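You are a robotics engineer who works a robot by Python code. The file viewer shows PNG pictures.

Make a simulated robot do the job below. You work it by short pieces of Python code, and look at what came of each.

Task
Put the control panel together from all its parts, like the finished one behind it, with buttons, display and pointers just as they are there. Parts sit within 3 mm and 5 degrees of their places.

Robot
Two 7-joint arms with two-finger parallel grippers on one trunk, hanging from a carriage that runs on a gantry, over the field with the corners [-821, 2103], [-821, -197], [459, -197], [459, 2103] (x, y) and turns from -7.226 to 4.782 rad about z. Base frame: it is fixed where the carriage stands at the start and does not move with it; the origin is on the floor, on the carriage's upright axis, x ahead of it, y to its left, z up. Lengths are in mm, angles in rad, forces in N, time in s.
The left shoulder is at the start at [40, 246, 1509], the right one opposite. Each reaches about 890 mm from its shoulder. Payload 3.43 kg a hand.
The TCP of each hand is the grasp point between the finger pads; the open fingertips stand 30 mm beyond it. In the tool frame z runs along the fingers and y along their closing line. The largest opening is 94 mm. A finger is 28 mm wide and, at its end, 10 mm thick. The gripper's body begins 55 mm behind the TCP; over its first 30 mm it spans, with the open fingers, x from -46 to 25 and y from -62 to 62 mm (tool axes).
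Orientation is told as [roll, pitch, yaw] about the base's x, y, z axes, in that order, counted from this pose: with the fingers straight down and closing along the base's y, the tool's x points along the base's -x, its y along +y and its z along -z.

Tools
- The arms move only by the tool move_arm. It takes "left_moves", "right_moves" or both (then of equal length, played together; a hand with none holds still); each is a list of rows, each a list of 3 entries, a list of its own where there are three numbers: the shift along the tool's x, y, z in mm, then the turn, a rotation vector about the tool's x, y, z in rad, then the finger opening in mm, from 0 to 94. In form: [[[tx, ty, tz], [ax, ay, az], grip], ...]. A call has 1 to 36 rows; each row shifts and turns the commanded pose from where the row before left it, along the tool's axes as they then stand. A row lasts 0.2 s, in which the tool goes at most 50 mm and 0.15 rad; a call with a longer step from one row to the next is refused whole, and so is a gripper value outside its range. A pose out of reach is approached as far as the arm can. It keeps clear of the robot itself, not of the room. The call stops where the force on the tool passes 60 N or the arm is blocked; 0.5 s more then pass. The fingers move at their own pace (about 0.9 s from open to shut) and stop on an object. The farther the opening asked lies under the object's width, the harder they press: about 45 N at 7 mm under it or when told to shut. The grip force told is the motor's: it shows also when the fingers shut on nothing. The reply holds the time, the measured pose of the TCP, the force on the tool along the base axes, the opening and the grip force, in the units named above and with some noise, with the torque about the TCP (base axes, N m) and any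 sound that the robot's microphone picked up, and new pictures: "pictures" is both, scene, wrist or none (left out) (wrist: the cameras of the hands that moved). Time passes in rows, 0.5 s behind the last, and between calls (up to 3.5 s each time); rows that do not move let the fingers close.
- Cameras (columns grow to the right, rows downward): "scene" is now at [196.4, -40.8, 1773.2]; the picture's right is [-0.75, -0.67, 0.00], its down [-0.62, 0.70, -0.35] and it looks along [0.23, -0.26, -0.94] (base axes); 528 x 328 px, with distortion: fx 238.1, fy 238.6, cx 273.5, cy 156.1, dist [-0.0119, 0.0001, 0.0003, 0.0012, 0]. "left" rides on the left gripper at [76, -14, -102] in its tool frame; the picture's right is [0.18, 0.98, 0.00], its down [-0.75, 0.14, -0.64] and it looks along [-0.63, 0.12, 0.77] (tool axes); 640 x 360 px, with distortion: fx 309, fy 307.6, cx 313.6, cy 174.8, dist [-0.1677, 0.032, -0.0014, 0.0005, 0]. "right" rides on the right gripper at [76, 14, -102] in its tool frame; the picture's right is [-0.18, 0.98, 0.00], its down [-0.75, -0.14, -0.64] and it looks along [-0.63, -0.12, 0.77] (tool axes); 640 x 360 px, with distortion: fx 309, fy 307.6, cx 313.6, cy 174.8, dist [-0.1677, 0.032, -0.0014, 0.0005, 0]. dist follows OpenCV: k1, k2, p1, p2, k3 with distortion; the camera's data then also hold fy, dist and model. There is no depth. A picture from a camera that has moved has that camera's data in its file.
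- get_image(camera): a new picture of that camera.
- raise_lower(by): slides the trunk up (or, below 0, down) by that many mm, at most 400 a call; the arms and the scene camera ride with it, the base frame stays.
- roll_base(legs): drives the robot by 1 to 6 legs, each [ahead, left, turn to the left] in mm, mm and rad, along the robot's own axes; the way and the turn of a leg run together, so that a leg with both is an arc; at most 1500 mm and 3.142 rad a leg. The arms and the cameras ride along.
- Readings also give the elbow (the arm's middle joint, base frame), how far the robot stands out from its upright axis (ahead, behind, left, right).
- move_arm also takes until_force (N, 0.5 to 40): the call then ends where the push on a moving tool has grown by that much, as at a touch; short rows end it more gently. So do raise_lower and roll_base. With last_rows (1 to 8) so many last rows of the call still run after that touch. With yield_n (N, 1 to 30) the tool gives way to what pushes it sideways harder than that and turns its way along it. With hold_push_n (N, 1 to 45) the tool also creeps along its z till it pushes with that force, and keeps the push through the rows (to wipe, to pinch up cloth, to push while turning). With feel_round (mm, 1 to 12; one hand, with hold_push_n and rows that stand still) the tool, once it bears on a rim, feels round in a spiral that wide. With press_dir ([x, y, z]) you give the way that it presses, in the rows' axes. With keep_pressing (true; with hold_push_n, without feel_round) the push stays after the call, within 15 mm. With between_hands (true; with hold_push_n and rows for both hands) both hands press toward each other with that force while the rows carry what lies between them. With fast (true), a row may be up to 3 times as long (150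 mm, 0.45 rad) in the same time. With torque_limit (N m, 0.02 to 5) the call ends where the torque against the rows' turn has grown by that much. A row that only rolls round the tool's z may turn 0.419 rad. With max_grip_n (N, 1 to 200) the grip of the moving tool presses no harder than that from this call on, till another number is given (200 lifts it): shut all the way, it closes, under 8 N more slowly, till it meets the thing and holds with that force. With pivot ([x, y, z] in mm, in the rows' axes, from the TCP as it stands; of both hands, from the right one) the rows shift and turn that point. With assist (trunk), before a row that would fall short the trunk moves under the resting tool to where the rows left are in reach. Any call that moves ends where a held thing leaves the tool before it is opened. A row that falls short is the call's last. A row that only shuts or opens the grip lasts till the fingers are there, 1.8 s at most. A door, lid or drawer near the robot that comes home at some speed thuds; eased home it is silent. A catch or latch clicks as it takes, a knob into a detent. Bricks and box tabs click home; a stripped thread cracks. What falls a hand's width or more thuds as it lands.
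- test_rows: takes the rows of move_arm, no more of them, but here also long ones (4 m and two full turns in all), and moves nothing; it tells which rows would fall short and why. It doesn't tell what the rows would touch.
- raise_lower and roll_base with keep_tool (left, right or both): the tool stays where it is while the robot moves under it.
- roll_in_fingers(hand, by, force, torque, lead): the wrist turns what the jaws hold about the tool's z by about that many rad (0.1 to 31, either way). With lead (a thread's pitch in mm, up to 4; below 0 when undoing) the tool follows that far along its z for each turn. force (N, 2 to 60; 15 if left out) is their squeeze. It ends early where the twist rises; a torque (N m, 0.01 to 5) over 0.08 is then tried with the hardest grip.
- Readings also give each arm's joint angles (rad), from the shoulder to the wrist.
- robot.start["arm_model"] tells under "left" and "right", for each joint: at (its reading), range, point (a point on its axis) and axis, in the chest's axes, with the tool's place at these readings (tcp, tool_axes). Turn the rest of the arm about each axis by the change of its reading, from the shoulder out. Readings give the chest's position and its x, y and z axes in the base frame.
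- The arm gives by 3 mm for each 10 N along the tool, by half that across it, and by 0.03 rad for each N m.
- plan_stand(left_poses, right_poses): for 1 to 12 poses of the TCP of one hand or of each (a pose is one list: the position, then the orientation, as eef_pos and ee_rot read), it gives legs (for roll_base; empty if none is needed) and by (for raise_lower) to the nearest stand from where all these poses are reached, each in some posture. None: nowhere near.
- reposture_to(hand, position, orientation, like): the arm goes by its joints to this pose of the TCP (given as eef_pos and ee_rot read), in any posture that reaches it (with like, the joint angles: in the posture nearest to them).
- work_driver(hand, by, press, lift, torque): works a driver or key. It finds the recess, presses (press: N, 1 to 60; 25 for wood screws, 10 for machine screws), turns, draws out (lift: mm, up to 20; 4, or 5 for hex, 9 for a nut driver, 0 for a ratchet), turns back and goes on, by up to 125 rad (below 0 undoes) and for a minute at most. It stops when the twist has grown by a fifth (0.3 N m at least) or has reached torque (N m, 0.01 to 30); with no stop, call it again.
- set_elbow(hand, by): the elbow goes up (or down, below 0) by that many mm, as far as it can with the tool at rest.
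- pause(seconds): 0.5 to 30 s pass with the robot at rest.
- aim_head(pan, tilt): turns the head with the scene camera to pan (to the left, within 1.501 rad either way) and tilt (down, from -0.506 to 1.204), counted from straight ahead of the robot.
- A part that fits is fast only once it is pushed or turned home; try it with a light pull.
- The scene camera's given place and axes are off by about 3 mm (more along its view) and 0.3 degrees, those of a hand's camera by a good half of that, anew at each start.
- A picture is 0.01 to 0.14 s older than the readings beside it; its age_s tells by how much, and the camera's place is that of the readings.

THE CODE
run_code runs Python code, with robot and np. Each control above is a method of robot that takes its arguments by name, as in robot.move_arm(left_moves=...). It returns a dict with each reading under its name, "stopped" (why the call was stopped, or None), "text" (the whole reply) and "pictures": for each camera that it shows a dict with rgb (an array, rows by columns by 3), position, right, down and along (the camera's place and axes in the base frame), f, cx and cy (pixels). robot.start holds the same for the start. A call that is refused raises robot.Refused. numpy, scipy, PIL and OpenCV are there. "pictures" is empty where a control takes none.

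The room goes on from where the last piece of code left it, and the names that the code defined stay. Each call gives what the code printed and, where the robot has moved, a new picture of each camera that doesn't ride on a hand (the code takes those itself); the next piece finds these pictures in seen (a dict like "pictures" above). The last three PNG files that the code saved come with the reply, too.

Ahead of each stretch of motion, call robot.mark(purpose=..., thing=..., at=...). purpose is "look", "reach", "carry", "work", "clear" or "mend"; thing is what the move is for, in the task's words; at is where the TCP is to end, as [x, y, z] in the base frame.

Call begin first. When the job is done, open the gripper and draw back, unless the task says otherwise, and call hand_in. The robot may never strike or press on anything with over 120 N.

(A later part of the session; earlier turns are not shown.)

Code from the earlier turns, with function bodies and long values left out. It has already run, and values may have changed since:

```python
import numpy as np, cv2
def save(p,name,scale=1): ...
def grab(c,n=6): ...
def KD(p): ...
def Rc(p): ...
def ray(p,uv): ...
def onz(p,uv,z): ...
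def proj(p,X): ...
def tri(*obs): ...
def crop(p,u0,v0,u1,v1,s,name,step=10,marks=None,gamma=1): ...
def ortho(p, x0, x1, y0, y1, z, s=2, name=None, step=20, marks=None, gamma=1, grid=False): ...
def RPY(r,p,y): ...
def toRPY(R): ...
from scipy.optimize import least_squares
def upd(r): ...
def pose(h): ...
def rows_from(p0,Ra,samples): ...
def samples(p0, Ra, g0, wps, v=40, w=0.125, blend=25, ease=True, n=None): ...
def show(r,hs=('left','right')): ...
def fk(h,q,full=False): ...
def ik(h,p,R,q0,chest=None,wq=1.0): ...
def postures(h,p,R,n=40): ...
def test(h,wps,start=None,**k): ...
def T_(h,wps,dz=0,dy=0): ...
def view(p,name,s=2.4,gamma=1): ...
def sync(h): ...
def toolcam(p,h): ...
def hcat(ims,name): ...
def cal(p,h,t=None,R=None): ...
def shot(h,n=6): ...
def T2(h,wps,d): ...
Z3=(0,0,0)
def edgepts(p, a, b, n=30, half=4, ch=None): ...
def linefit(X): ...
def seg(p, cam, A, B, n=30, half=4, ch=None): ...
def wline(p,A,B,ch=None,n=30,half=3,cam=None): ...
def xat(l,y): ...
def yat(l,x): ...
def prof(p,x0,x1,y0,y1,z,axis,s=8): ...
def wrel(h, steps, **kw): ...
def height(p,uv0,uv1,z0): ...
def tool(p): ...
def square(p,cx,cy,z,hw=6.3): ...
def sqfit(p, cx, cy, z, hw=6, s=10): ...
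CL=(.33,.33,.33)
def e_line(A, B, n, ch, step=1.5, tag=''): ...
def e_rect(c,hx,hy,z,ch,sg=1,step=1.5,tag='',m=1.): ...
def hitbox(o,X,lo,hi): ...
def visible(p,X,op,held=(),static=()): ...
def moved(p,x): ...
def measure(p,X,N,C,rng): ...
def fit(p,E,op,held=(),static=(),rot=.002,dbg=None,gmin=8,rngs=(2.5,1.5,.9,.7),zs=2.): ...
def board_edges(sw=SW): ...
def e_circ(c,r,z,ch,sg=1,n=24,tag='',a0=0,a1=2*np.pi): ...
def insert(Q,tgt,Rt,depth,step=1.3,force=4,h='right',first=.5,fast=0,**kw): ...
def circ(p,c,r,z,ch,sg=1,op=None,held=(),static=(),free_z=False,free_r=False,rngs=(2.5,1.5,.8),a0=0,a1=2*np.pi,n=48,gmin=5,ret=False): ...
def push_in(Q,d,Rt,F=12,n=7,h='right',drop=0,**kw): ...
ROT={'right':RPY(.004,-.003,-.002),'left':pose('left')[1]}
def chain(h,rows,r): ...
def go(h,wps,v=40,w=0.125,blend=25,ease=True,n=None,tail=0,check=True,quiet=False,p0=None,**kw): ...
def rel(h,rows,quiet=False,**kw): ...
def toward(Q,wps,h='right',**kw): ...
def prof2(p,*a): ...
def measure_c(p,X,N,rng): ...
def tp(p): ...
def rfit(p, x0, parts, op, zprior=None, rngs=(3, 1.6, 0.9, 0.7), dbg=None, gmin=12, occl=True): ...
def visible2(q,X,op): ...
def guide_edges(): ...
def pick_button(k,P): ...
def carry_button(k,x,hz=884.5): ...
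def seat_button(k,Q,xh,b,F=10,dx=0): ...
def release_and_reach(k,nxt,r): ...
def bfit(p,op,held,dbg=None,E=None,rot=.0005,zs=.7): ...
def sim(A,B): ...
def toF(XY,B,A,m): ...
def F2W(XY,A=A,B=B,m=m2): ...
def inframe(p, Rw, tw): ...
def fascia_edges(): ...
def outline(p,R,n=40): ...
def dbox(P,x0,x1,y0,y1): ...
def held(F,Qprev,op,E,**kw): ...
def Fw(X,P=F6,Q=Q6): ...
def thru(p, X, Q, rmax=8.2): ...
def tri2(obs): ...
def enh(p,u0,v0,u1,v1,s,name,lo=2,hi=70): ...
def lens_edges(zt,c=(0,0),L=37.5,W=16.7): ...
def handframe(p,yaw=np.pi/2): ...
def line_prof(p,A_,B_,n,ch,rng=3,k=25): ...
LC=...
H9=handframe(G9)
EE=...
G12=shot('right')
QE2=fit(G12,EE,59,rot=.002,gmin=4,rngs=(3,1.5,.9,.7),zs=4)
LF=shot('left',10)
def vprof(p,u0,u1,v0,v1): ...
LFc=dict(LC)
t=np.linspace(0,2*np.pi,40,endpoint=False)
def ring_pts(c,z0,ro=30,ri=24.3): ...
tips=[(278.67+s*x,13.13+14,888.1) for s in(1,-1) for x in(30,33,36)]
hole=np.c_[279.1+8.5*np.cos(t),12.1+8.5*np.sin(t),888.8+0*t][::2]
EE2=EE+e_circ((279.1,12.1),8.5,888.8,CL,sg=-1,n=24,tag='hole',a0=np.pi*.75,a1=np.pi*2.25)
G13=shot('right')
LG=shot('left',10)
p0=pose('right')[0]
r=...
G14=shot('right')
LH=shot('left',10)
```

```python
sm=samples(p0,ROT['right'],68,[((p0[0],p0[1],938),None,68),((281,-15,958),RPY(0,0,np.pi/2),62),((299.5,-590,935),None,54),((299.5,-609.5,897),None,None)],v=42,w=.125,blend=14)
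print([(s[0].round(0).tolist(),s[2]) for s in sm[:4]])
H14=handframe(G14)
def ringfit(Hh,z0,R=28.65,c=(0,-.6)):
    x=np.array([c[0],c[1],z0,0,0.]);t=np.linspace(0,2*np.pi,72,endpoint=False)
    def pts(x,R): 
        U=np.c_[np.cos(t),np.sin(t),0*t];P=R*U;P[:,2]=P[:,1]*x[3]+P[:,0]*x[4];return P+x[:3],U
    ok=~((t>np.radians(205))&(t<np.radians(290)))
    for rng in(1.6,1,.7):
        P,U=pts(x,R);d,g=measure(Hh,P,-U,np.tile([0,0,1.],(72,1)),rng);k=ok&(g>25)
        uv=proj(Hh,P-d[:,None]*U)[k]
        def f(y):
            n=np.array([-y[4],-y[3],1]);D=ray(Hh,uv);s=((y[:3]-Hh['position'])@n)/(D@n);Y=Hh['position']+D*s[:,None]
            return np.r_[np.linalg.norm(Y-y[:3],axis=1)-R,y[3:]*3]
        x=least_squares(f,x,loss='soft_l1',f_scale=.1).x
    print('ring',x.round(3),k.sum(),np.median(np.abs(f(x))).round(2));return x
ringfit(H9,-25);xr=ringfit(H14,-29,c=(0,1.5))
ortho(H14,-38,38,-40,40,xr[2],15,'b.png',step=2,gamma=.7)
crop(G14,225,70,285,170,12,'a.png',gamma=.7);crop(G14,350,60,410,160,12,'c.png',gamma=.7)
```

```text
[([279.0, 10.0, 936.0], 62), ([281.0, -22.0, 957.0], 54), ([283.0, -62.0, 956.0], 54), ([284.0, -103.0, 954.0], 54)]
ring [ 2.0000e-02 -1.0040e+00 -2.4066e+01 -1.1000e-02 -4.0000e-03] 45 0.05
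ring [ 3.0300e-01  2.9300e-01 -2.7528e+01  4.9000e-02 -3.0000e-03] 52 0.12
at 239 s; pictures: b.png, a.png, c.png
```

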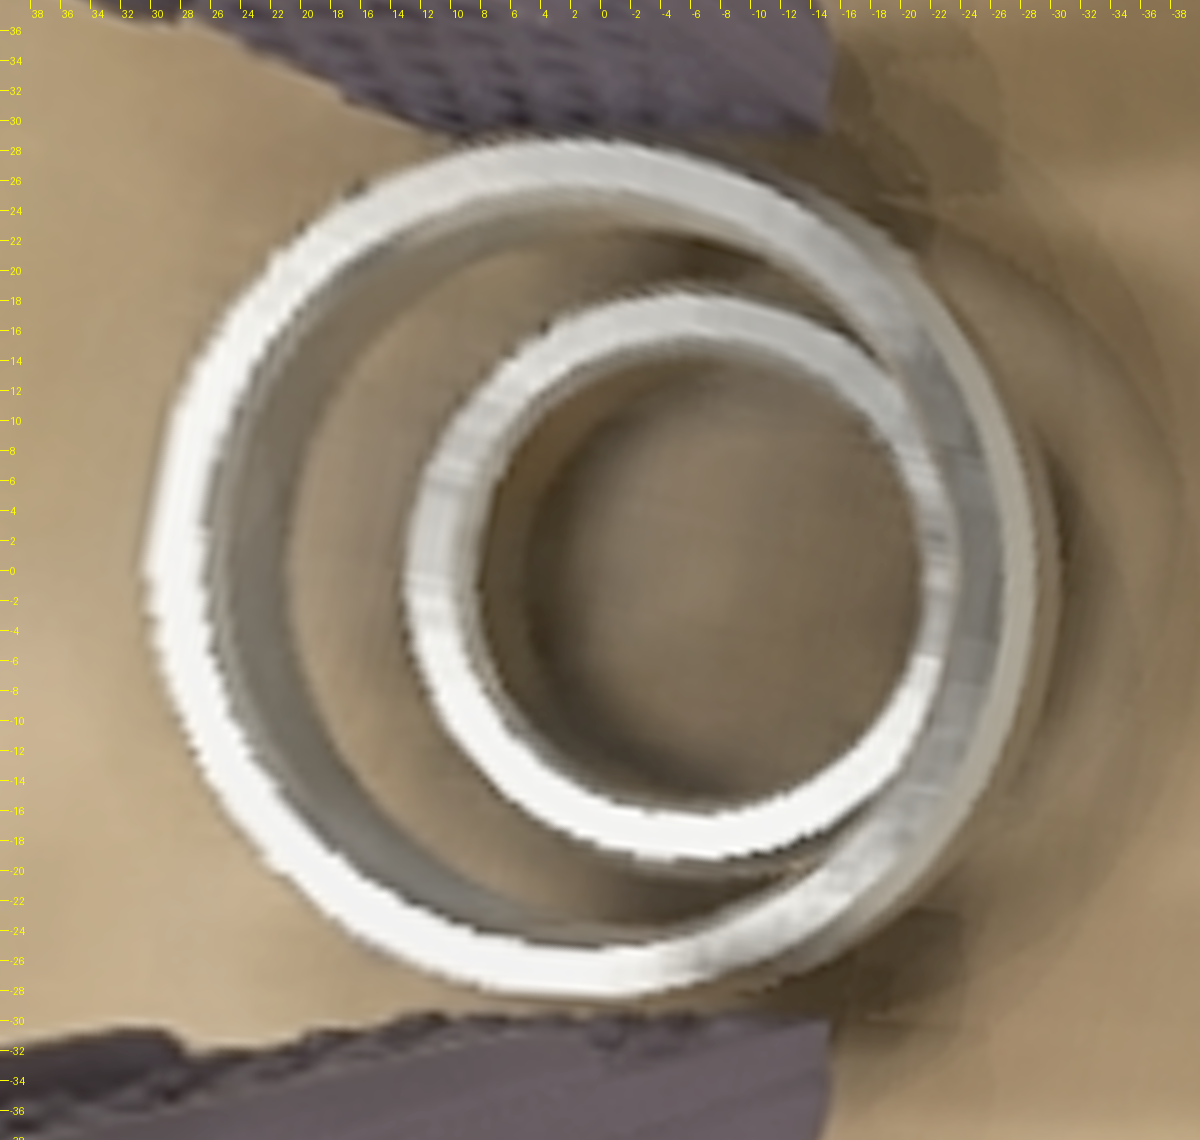

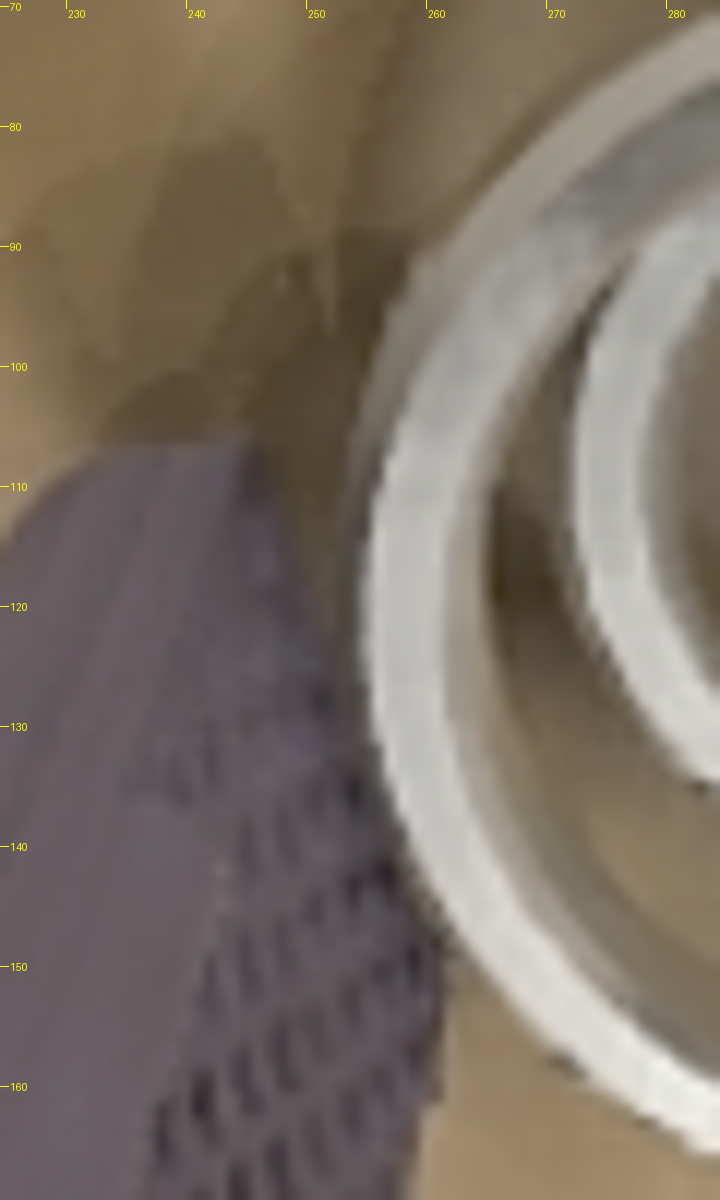

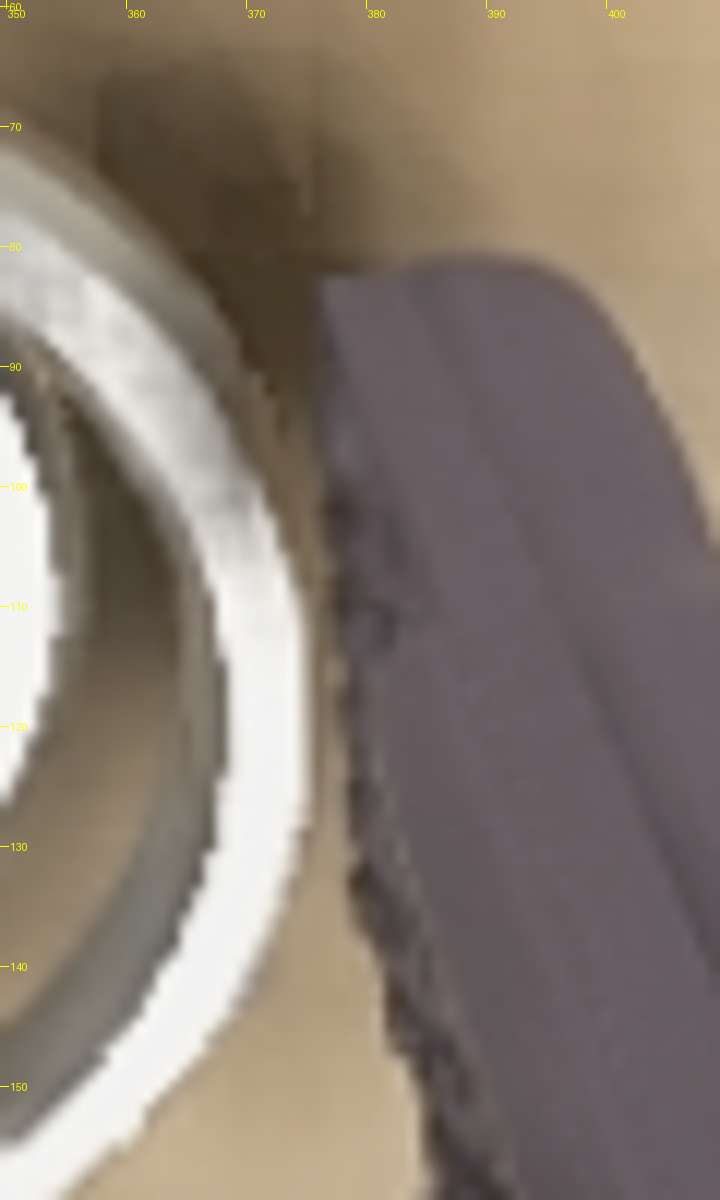

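```python
robot.mark(purpose='mend',thing='big ring',at=[279,12,921])
p0=pose('right')[0]
r=go('right',[((p0[0],p0[1],915),None,None),((297,-540,956),None,None),((280,-15,960),RPY(0,0,np.pi/2),None),((278.3,12.2,946),None,None),((278.3,12.2,928),None,None)],v=30,blend=12,tail=1)
G15=shot('right');QE=fit(G15,EE2,59,rot=.002,gmin=4,rngs=(3.5,2,1,.7),zs=4,dbg='a.png')
H15=handframe(G15)
for nm,A_,B_,n,o in [('far',(-3,25,-27.5),(3,25,-27.5),(0,1,0),25),('near',(-3,-27,-27.5),(3,-27,-27.5),(0,1,0),-27)]:
  for Hh in(H14,H15):
    s,v=line_prof(Hh,A_,B_,n,CL,rng=6,k=7);print(nm,' '.join(f'{a+o:.1f}:{b:.0f}' for a,b in zip(s[::4],v[::4])))
crop(G15,220,30,420,200,7,'b.png',step=20,gamma=.9)
```

```text
t=244.2 stopped=None
 right p=[279.8, 11.9, 928.6] rpy=[-0.004, 0.0, 1.564] F=[-1.1, 0.9, -0.1] M=[0.0, -0.01, -0.01] open=58.3 gf=27.1 q=[0.84, 0.05, -1.76, 1.4, -1.2, -0.68, 1.3]
 | right joints allow a turn about the tool's z of: [4.712, -4.887]
 rows 26 err [ 1.5 -0.3  0.6]
fit dt [-0.57 -1.92 -2.01] dr [-0.0004  0.0004  0.0002] n 108 med 0.11 TCP [279.23   9.98 926.59]
    {'back': (0.01, 30), 'end': (0.01, 33), 'front': (0.0, 21), 'hole': (0.0, 24)}
far 19.0:110 19.4:112 19.8:112 20.2:105 20.6:91 21.0:77 21.4:71 21.8:74 22.2:76 22.6:77 23.0:79 23.4:81 23.8:81 24.2:80 24.6:89 25.0:108 25.4:116 25.8:112 26.2:138 26.6:189 27.0:223 27.4:235 27.8:238 28.2:237 28.6:237 29.0:236 29.4:221 29.8:191 30.2:153 30.6:127 31.0:125
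far 19.0:98 19.4:99 19.8:98 20.2:95 20.6:89 21.0:82 21.4:81 21.8:84 22.2:86 22.6:88 23.0:89 23.4:90 23.8:91 24.2:92 24.6:100 25.0:116 25.4:123 25.8:121 26.2:143 26.6:190 27.0:225 27.4:239 27.8:243 28.2:242 28.6:242 29.0:238 29.4:230 29.8:222 30.2:216 30.6:217 31.0:221
near -33.0:57 -32.6:52 -32.2:48 -31.8:45 -31.4:39 -31.0:35 -30.6:53 -30.2:72 -29.8:74 -29.4:70 -29.0:93 -28.6:126 -28.2:132 -27.8:130 -27.4:132 -27.0:113 -26.6:83 -26.2:76 -25.8:81 -25.4:82 -25.0:82 -24.6:80 -24.2:86 -23.8:104 -23.4:119 -23.0:125 -22.6:128 -22.2:125 -21.8:108 -21.4:80 -21.0:60
near -33.0:70 -32.6:69 -32.2:68 -31.8:67 -31.4:64 -31.0:60 -30.6:65 -30.2:74 -29.8:77 -29.4:75 -29.0:97 -28.6:127 -28.2:132 -27.8:129 -27.4:132 -27.0:107 -26.6:65 -26.2:56 -25.8:64 -25.4:68 -25.0:67 -24.6:67 -24.2:73 -23.8:89 -23.4:85 -23.0:66 -22.6:56 -22.2:59 -21.8:60 -21.4:62 -21.0:65
at 244 s; pictures: scene, a.png, b.png
```

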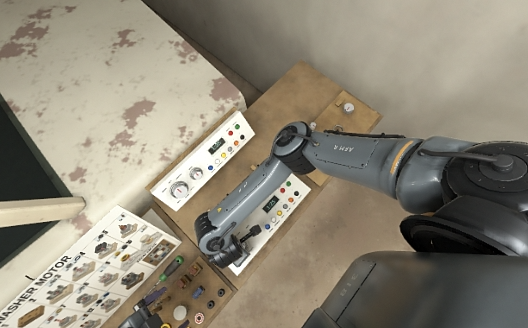

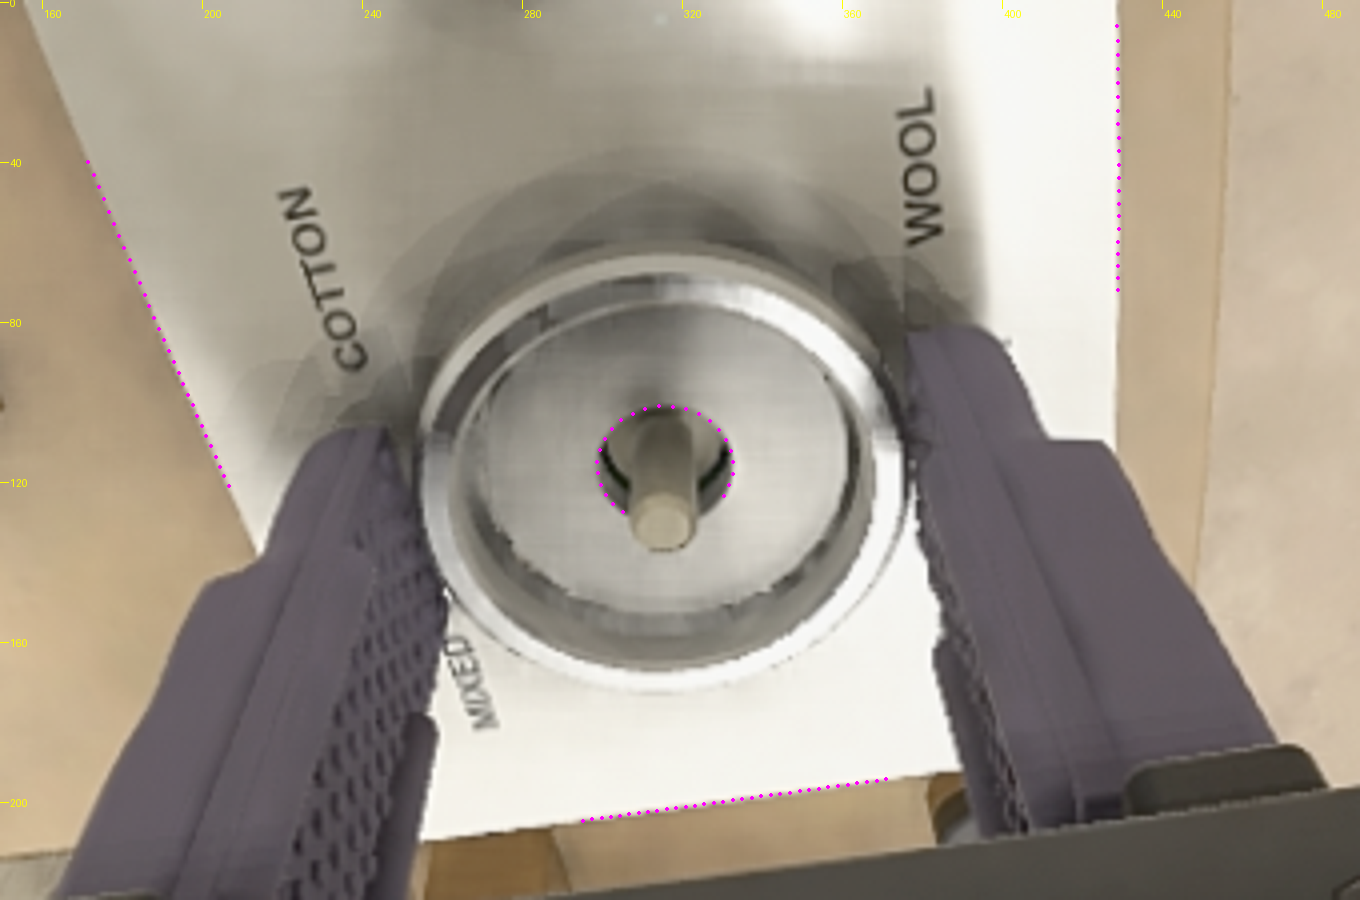

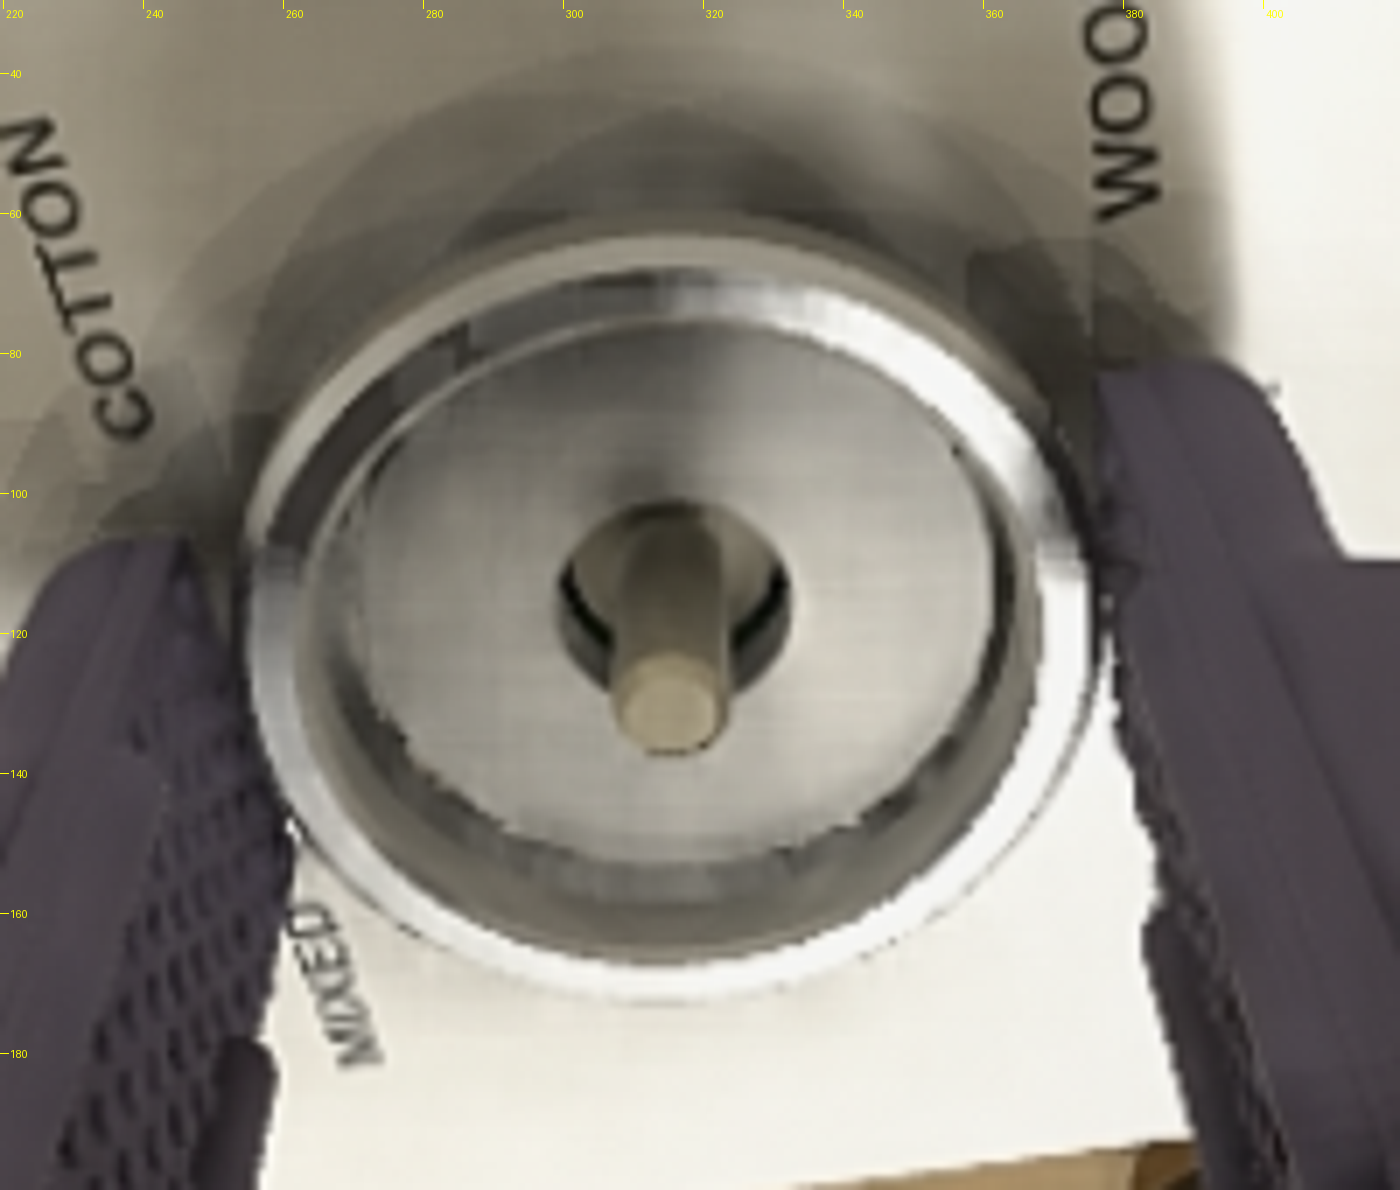

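```python
r=wrel('right',[((-.3,.55,-.8),Z3,54)]+[((0,0,-1.3),Z3,54)]*6,until_force=5)
G16=shot('right');QE=fit(G16,EE2,59,rot=.002,gmin=4,rngs=(3.5,2,1,.7),zs=4)
crop(G16,220,30,420,200,7,'b.png',step=20,gamma=.9)
```

```text
t=245.9 stopped=stopped in row 6 (right hand): the force on the tool changed by as much as was asked; the commanded pose now lies on the row's line, as far along as the tool got
 right p=[279.1, 11.0, 924.6] rpy=[-0.003, 0.0, 1.566] F=[-0.1, -0.6, 1.1] M=[-0.02, -0.01, -0.02] open=58.3 gf=26.4 q=[0.84, 0.04, -1.76, 1.39, -1.19, -0.68, 1.28]
 | right joints allow a turn about the tool's z of: [4.712, -4.887]
 | stopped in row 6 (right hand): the force on the tool changed by as much as was asked; the commanded pose now lies on the row's line, as far along as the tool got
fit dt [-0.29 -0.42 -1.29] dr [ 0.0001  0.0004 -0.0001] n 102 med 0.08 TCP [278.81  10.58 923.31]
at 246 s; pictures: scene, b.png
```

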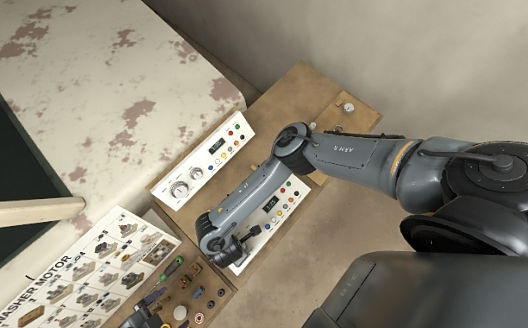

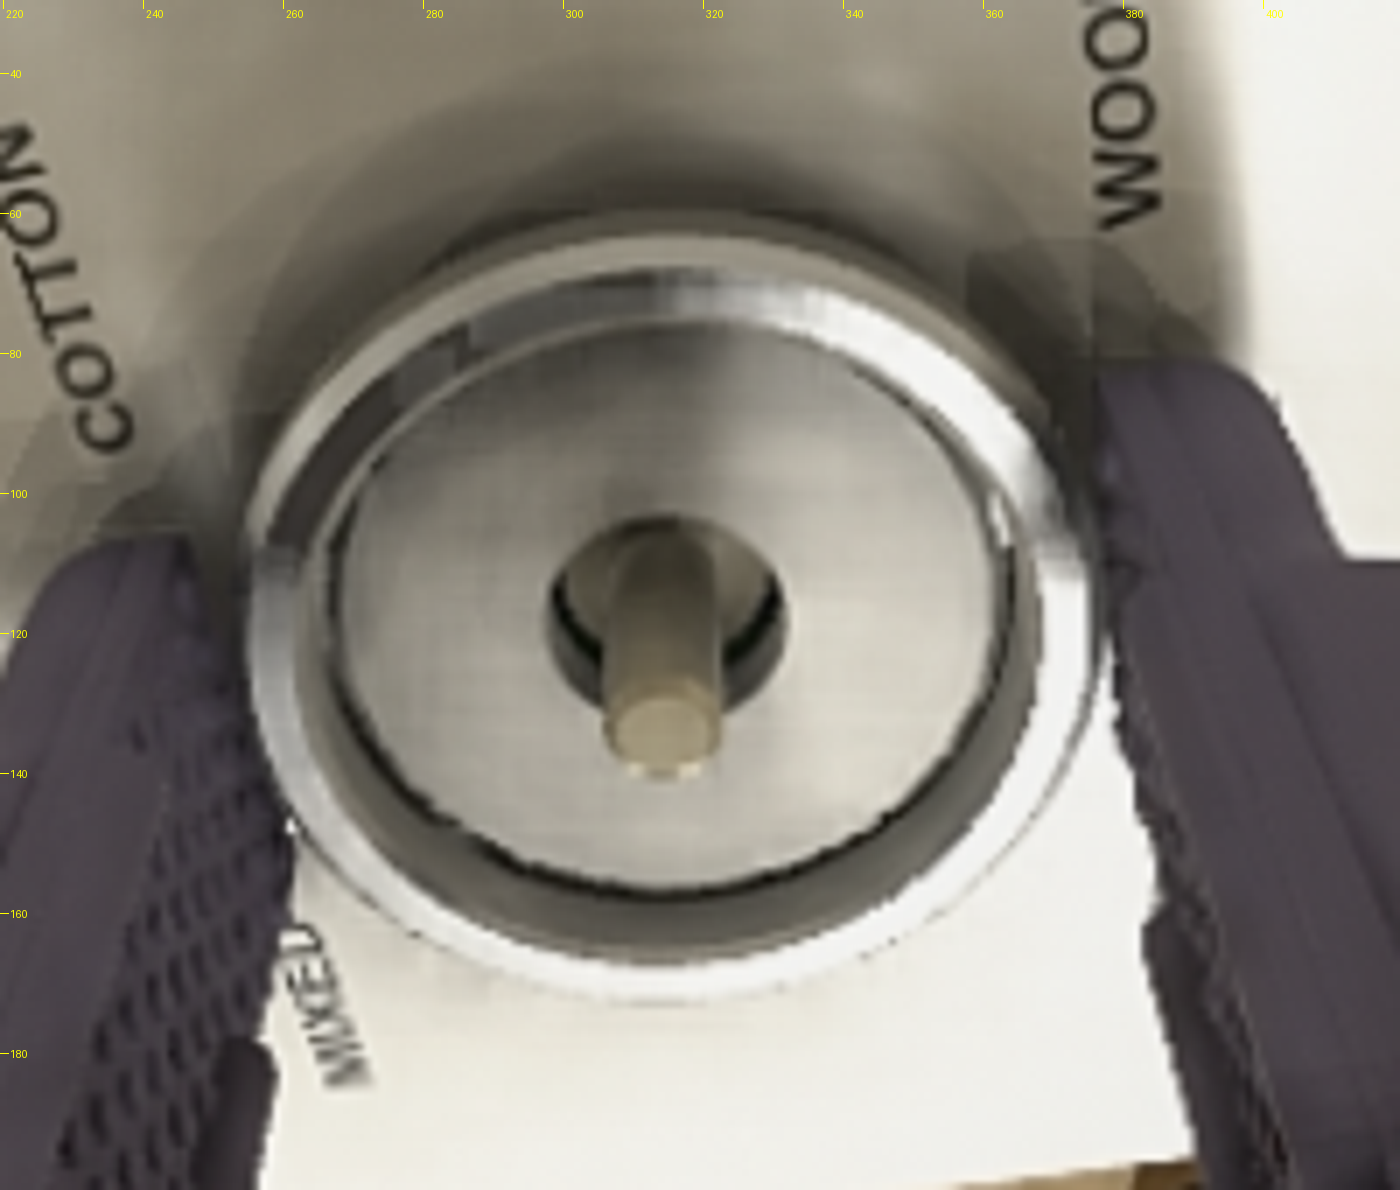

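```python
r=rel('right',[(Z3,Z3,70)])
G17=shot('right');QE=fit(G17,EE2,70,rot=.002,gmin=4,rngs=(3.5,2,1,.7),zs=4)
crop(G17,220,30,420,200,7,'b.png',step=20,gamma=.9)
def ring_ext(Q,c,zt,R):
    # outer edge of the flat top along +-y, for the two radii ratios
    out=[]
    for sgn in(1,-1):
        s,v=line_prof(Q,(c[0]-3,c[1]+sgn*(R-3),zt),(c[0]+3,c[1]+sgn*(R-3),zt),(0,sgn,0),CL,rng=7,k=7)
        print('far ' if sgn>0 else 'near',' '.join(f'{a+R-3:.1f}:{b:.0f}' for a,b in zip(s[::4],v[::4])))
ring_ext(QE,(279.1,12.1),893.3,28.65);ring_ext(QE2,(279.1,12.1),893.3,28.65)
LI=shot('left',10);print('now   ',vprof(LI,293,301,108,128));print('end edge now',vprof(LI,293,301,88,98))
```

```text
t=246.8 stopped=None
 right p=[279.1, 10.9, 924.6] rpy=[-0.003, 0.0, 1.566] F=[-0.5, -0.2, 0.5] M=[-0.03, 0.0, 0.01] open=69.5 gf=0.0 q=[0.84, 0.04, -1.76, 1.39, -1.19, -0.68, 1.28]
 | right joints allow a turn about the tool's z of: [4.712, -4.887]
fit dt [-0.28 -0.45 -1.33] dr [ 0.0002  0.0005 -0.0003] n 100 med 0.07 TCP [278.82  10.45 923.27]
far  18.6:187 19.0:166 19.4:123 19.8:83 20.2:60 20.6:55 21.0:57 21.4:60 21.8:63 22.2:66 22.6:70 23.0:72 23.4:73 23.8:74 24.2:88 24.6:111 25.0:119 25.4:116 25.8:143 26.2:197 26.6:232 27.0:241 27.4:242 27.8:241 28.2:240 28.6:235 29.0:225 29.4:218 29.8:216 30.2:219 30.6:223 31.0:225 31.4:226 31.8:226 32.2:227 32.6:227
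near 18.6:99 19.0:96 19.4:93 19.8:90 20.2:87 20.6:83 21.0:77 21.4:73 21.8:69 22.2:66 22.6:64 23.0:61 23.4:56 23.8:57 24.2:73 24.6:87 25.0:77 25.4:64 25.8:64 26.2:64 26.6:62 27.0:54 27.4:49 27.8:76 28.2:126 28.6:135 29.0:134 29.4:136 29.8:118 30.2:76 30.6:64 31.0:66 31.4:60 31.8:47 32.2:45 32.6:51
far  18.6:171 19.0:156 19.4:121 19.8:79 20.2:55 20.6:55 21.0:60 21.4:64 21.8:67 22.2:70 22.6:73 23.0:75 23.4:77 23.8:87 24.2:105 24.6:112 25.0:109 25.4:133 25.8:185 26.2:226 26.6:242 27.0:245 27.4:243 27.8:242 28.2:239 28.6:232 29.0:222 29.4:215 29.8:216 30.2:220 30.6:222 31.0:222 31.4:221 31.8:222 32.2:223 32.6:223
near 18.6:84 19.0:83 19.4:80 19.8:76 20.2:74 20.6:72 21.0:68 21.4:64 21.8:61 22.2:58 22.6:57 23.0:54 23.4:51 23.8:46 24.2:43 24.6:62 25.0:82 25.4:67 25.8:53 26.2:57 26.6:58 27.0:57 27.4:54 27.8:57 28.2:88 28.6:132 29.0:135 29.4:134 29.8:135 30.2:117 30.6:78 31.0:69 31.4:69 31.8:59 32.2:43 32.6:47
now    107.8:169 108.2:165 108.8:159 109.2:152 109.8:149 110.2:144 110.8:140 111.2:132 111.8:125 112.2:111 112.8:98 113.2:87 113.8:83 114.2:90 114.8:102 115.2:146 115.8:195 116.2:224 116.8:217 117.2:186 117.8:148 118.2:124 118.8:126 119.2:131 119.8:136 120.2:139 120.8:138 121.2:139 121.8:141 122.2:142 122.8:143 123.2:132 123.8:117 124.2:93 124.8:74 125.2:58 125.8:53 126.2:52 126.8:56 127.2:59
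end edge now 87.8:136 88.2:137 88.8:137 89.2:138 89.8:138 90.2:139 90.8:139 91.2:139 91.8:137 92.2:137 92.8:137 93.2:157 93.8:183 94.2:203 94.8:205 95.2:206 95.8:204 96.2:203 96.8:203 97.2:202
at 247 s; pictures: scene, b.png
```

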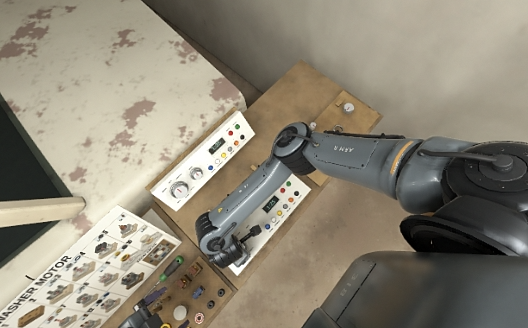

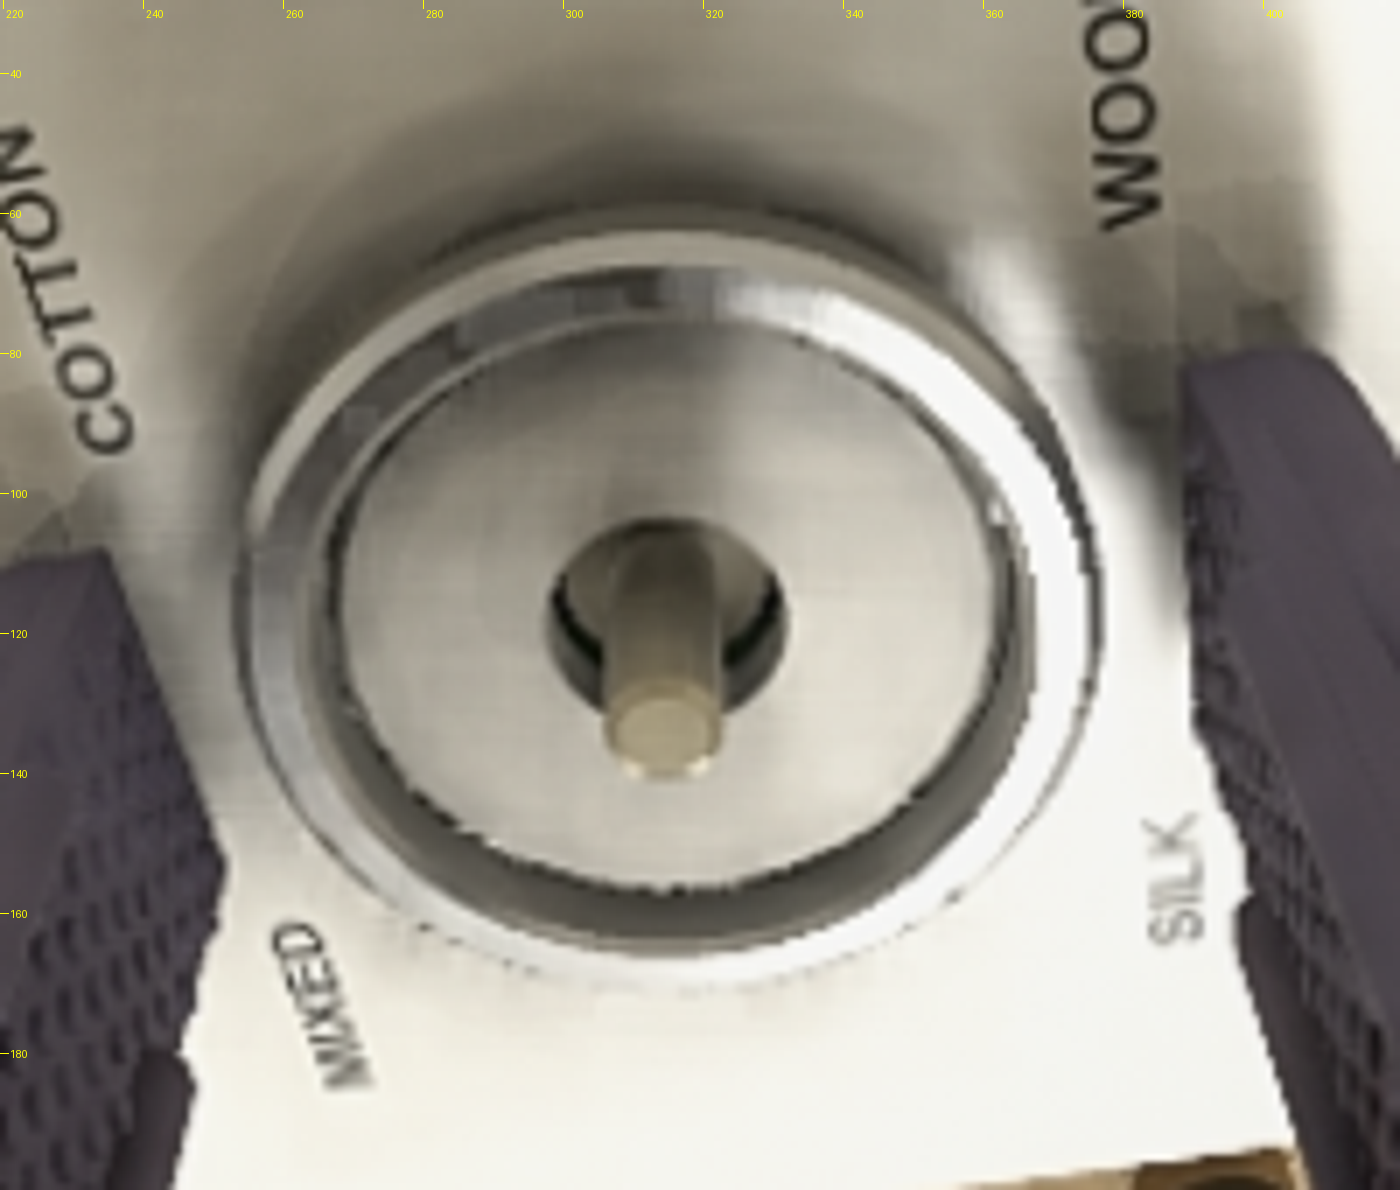

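```python
robot.mark(purpose='reach',thing='small ring',at=[299.2,-608.5,879])
p0=pose('right')[0]
r=go('right',[((p0[0],p0[1],944),None,70),((281,-20,960),RPY(0,0,np.pi/2),70),((288,-250,952),None,70),((299.5,-590,935),None,54),((299.5,-609,898),None,None)],v=42,blend=14,tail=1)
G18=shot('right')
crop(G18,170,0,470,215,5,'a.png',step=20,gamma=.9)
xs=circ(G18,onz(G18,proj(G18,[(299.5,-609,854)])[0],854.8),20.4,854.8,(0,0,1),sg=1,free_r=True,op=54,a0=-.3,a1=3.4)
LH=shot('left',10);crop(LH,260,102,335,168,16,'c.png',step=5,gamma=.8)
```

```text
t=250.7 stopped=None
 right p=[299.2, -607.9, 895.5] rpy=[0.0, -0.002, 1.568] F=[-0.8, -0.8, -0.5] M=[0.03, 0.01, 0.0] open=53.6 gf=0.1 q=[0.88, 1.21, -1.92, 1.27, -0.55, 0.03, 0.13]
 | right joints allow a turn about the tool's z of: [3.142, -3.316]
 rows 19 err [-0.3  1.1 -2.5]
circ [ 299.7  -610.52  854.8    20.28] n 48 med 0.05
at 251 s; pictures: scene, a.png, c.png
```

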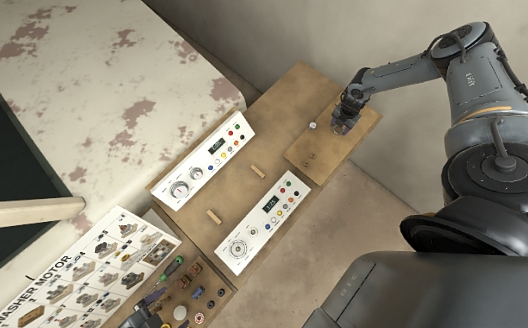

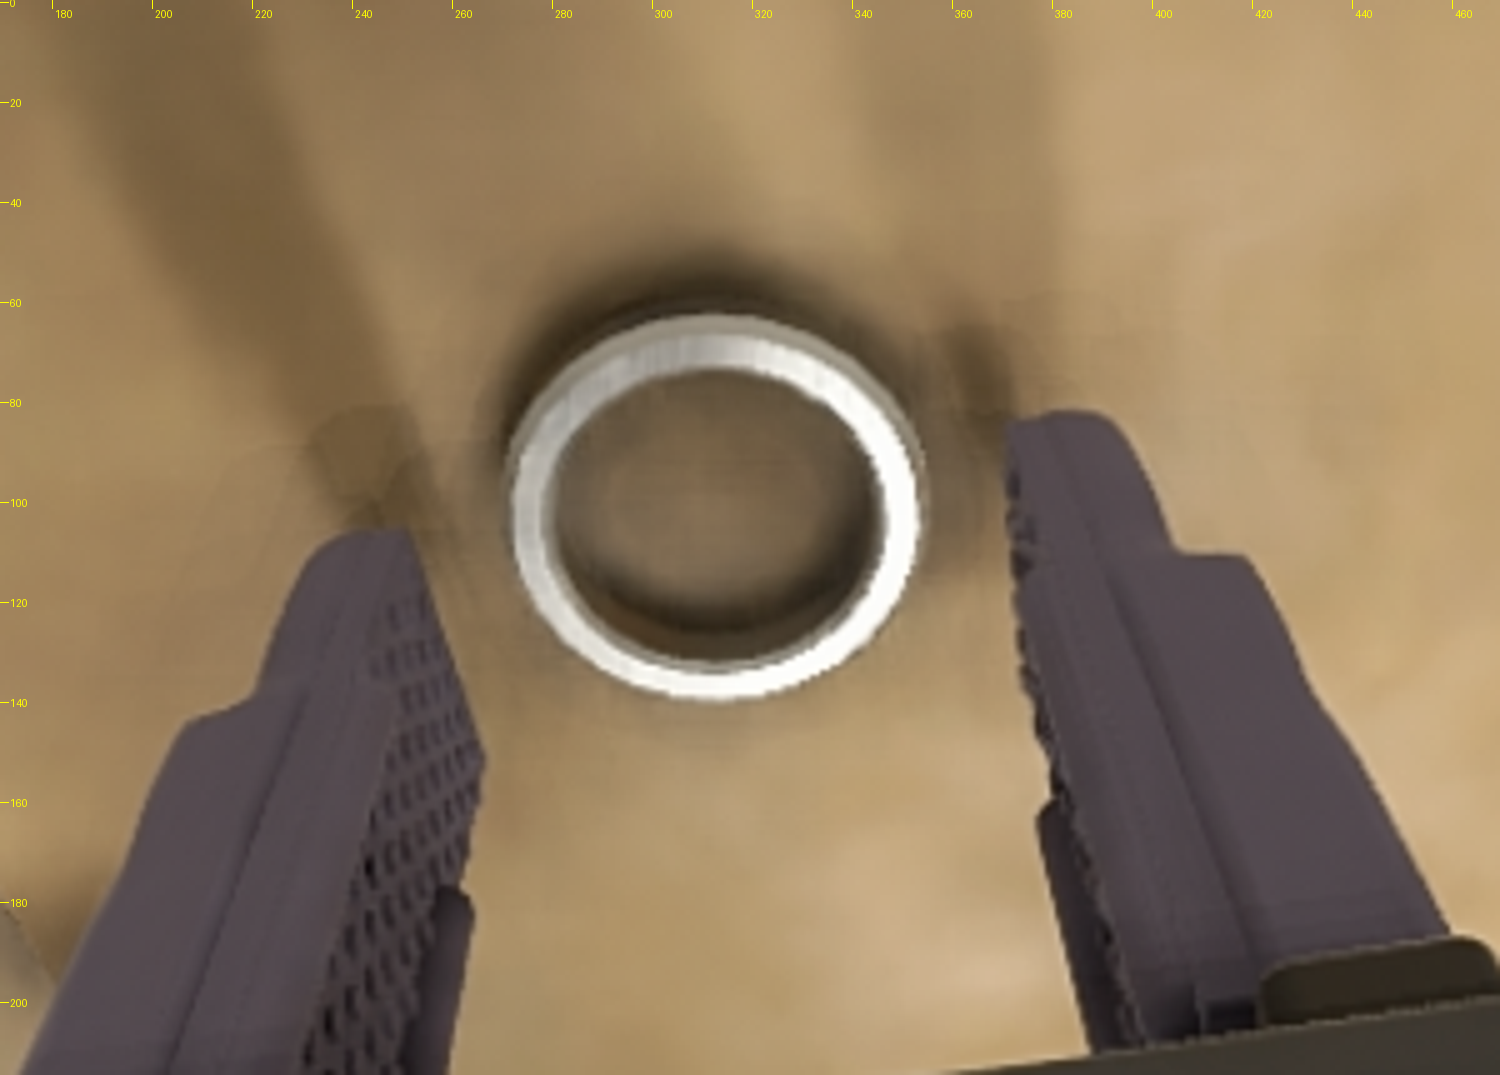

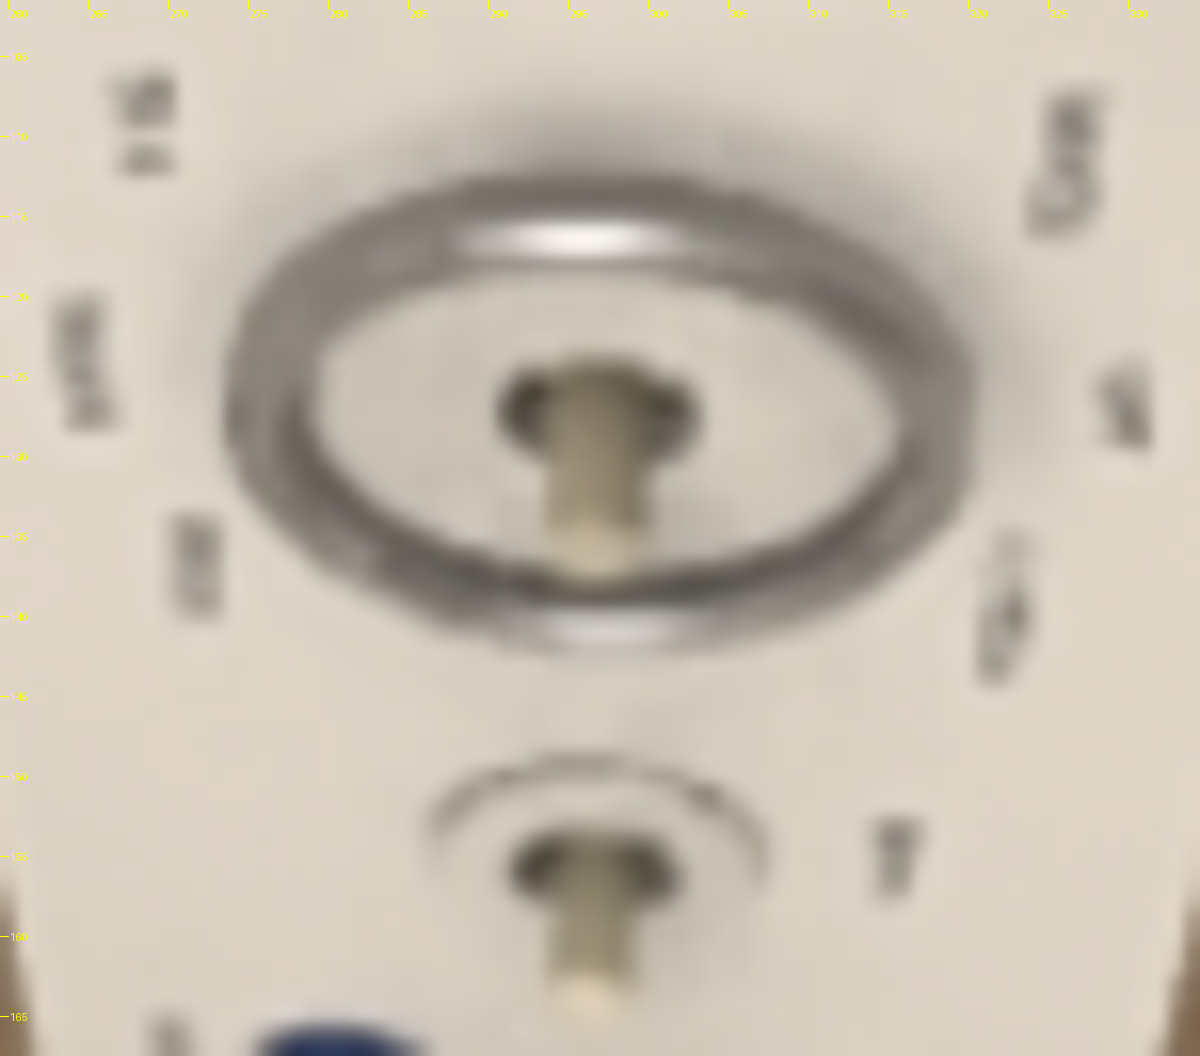

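```python
r=toward(G18,[((299.8,-609.6,886),RPY(0,0,np.pi/2),54),((299.8,-609.6,877.4),None,52)],v=8,blend=2,until_force=4)
r=rel('right',[(Z3,Z3,37.5)])
G19=shot('right');H19=handframe(G19)
crop(G19,220,30,420,200,7,'a.png',step=20,gamma=.9)
ortho(H19,-30,30,-32,32,-24.5,18,'b.png',step=2,gamma=.7)
ring_ext(H19,(0,0),-24.5,20.65)
```

```text
t=252.5 stopped=None
 right p=[300.4, -610.8, 879.0] rpy=[0.0, -0.001, 1.568] F=[-0.2, -0.3, 0.4] M=[-0.02, 0.02, -0.03] open=51.9 gf=0.1 q=[0.84, 1.16, -1.92, 1.2, -0.52, 0.05, 0.13]
 | right joints allow a turn about the tool's z of: [3.142, -3.316]
 rows 5 err [ 0.6 -1.2  1.6]
t=253.8 stopped=None
 right p=[300.3, -610.8, 878.9] rpy=[0.0, -0.001, 1.568] F=[0.2, -0.5, -0.3] M=[0.03, -0.02, -0.01] open=42.8 gf=26.4 q=[0.84, 1.16, -1.92, 1.2, -0.52, 0.05, 0.13]
 | right joints allow a turn about the tool's z of: [3.142, -3.316]
far  10.6:31 11.0:30 11.4:30 11.8:31 12.2:35 12.6:40 13.0:41 13.4:42 13.8:44 14.2:45 14.6:47 15.0:46 15.4:46 15.8:61 16.2:88 16.6:108 17.0:117 17.4:138 17.8:177 18.2:218 18.6:239 19.0:239 19.4:238 19.8:238 20.2:237 20.6:227 21.0:186 21.4:132 21.8:115 22.2:123 22.6:127 23.0:128 23.4:128 23.8:129 24.2:129 24.6:129
near 10.6:74 11.0:73 11.4:72 11.8:71 12.2:70 12.6:69 13.0:68 13.4:68 13.8:67 14.2:67 14.6:66 15.0:65 15.4:65 15.8:73 16.2:102 16.6:140 17.0:145 17.4:138 17.8:138 18.2:138 18.6:137 19.0:132 19.4:125 19.8:120 20.2:120 20.6:123 21.0:124 21.4:95 21.8:53 22.2:36 22.6:39 23.0:39 23.4:33 23.8:26 24.2:25 24.6:29
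at 254 s; pictures: scene, a.png, b.png
```

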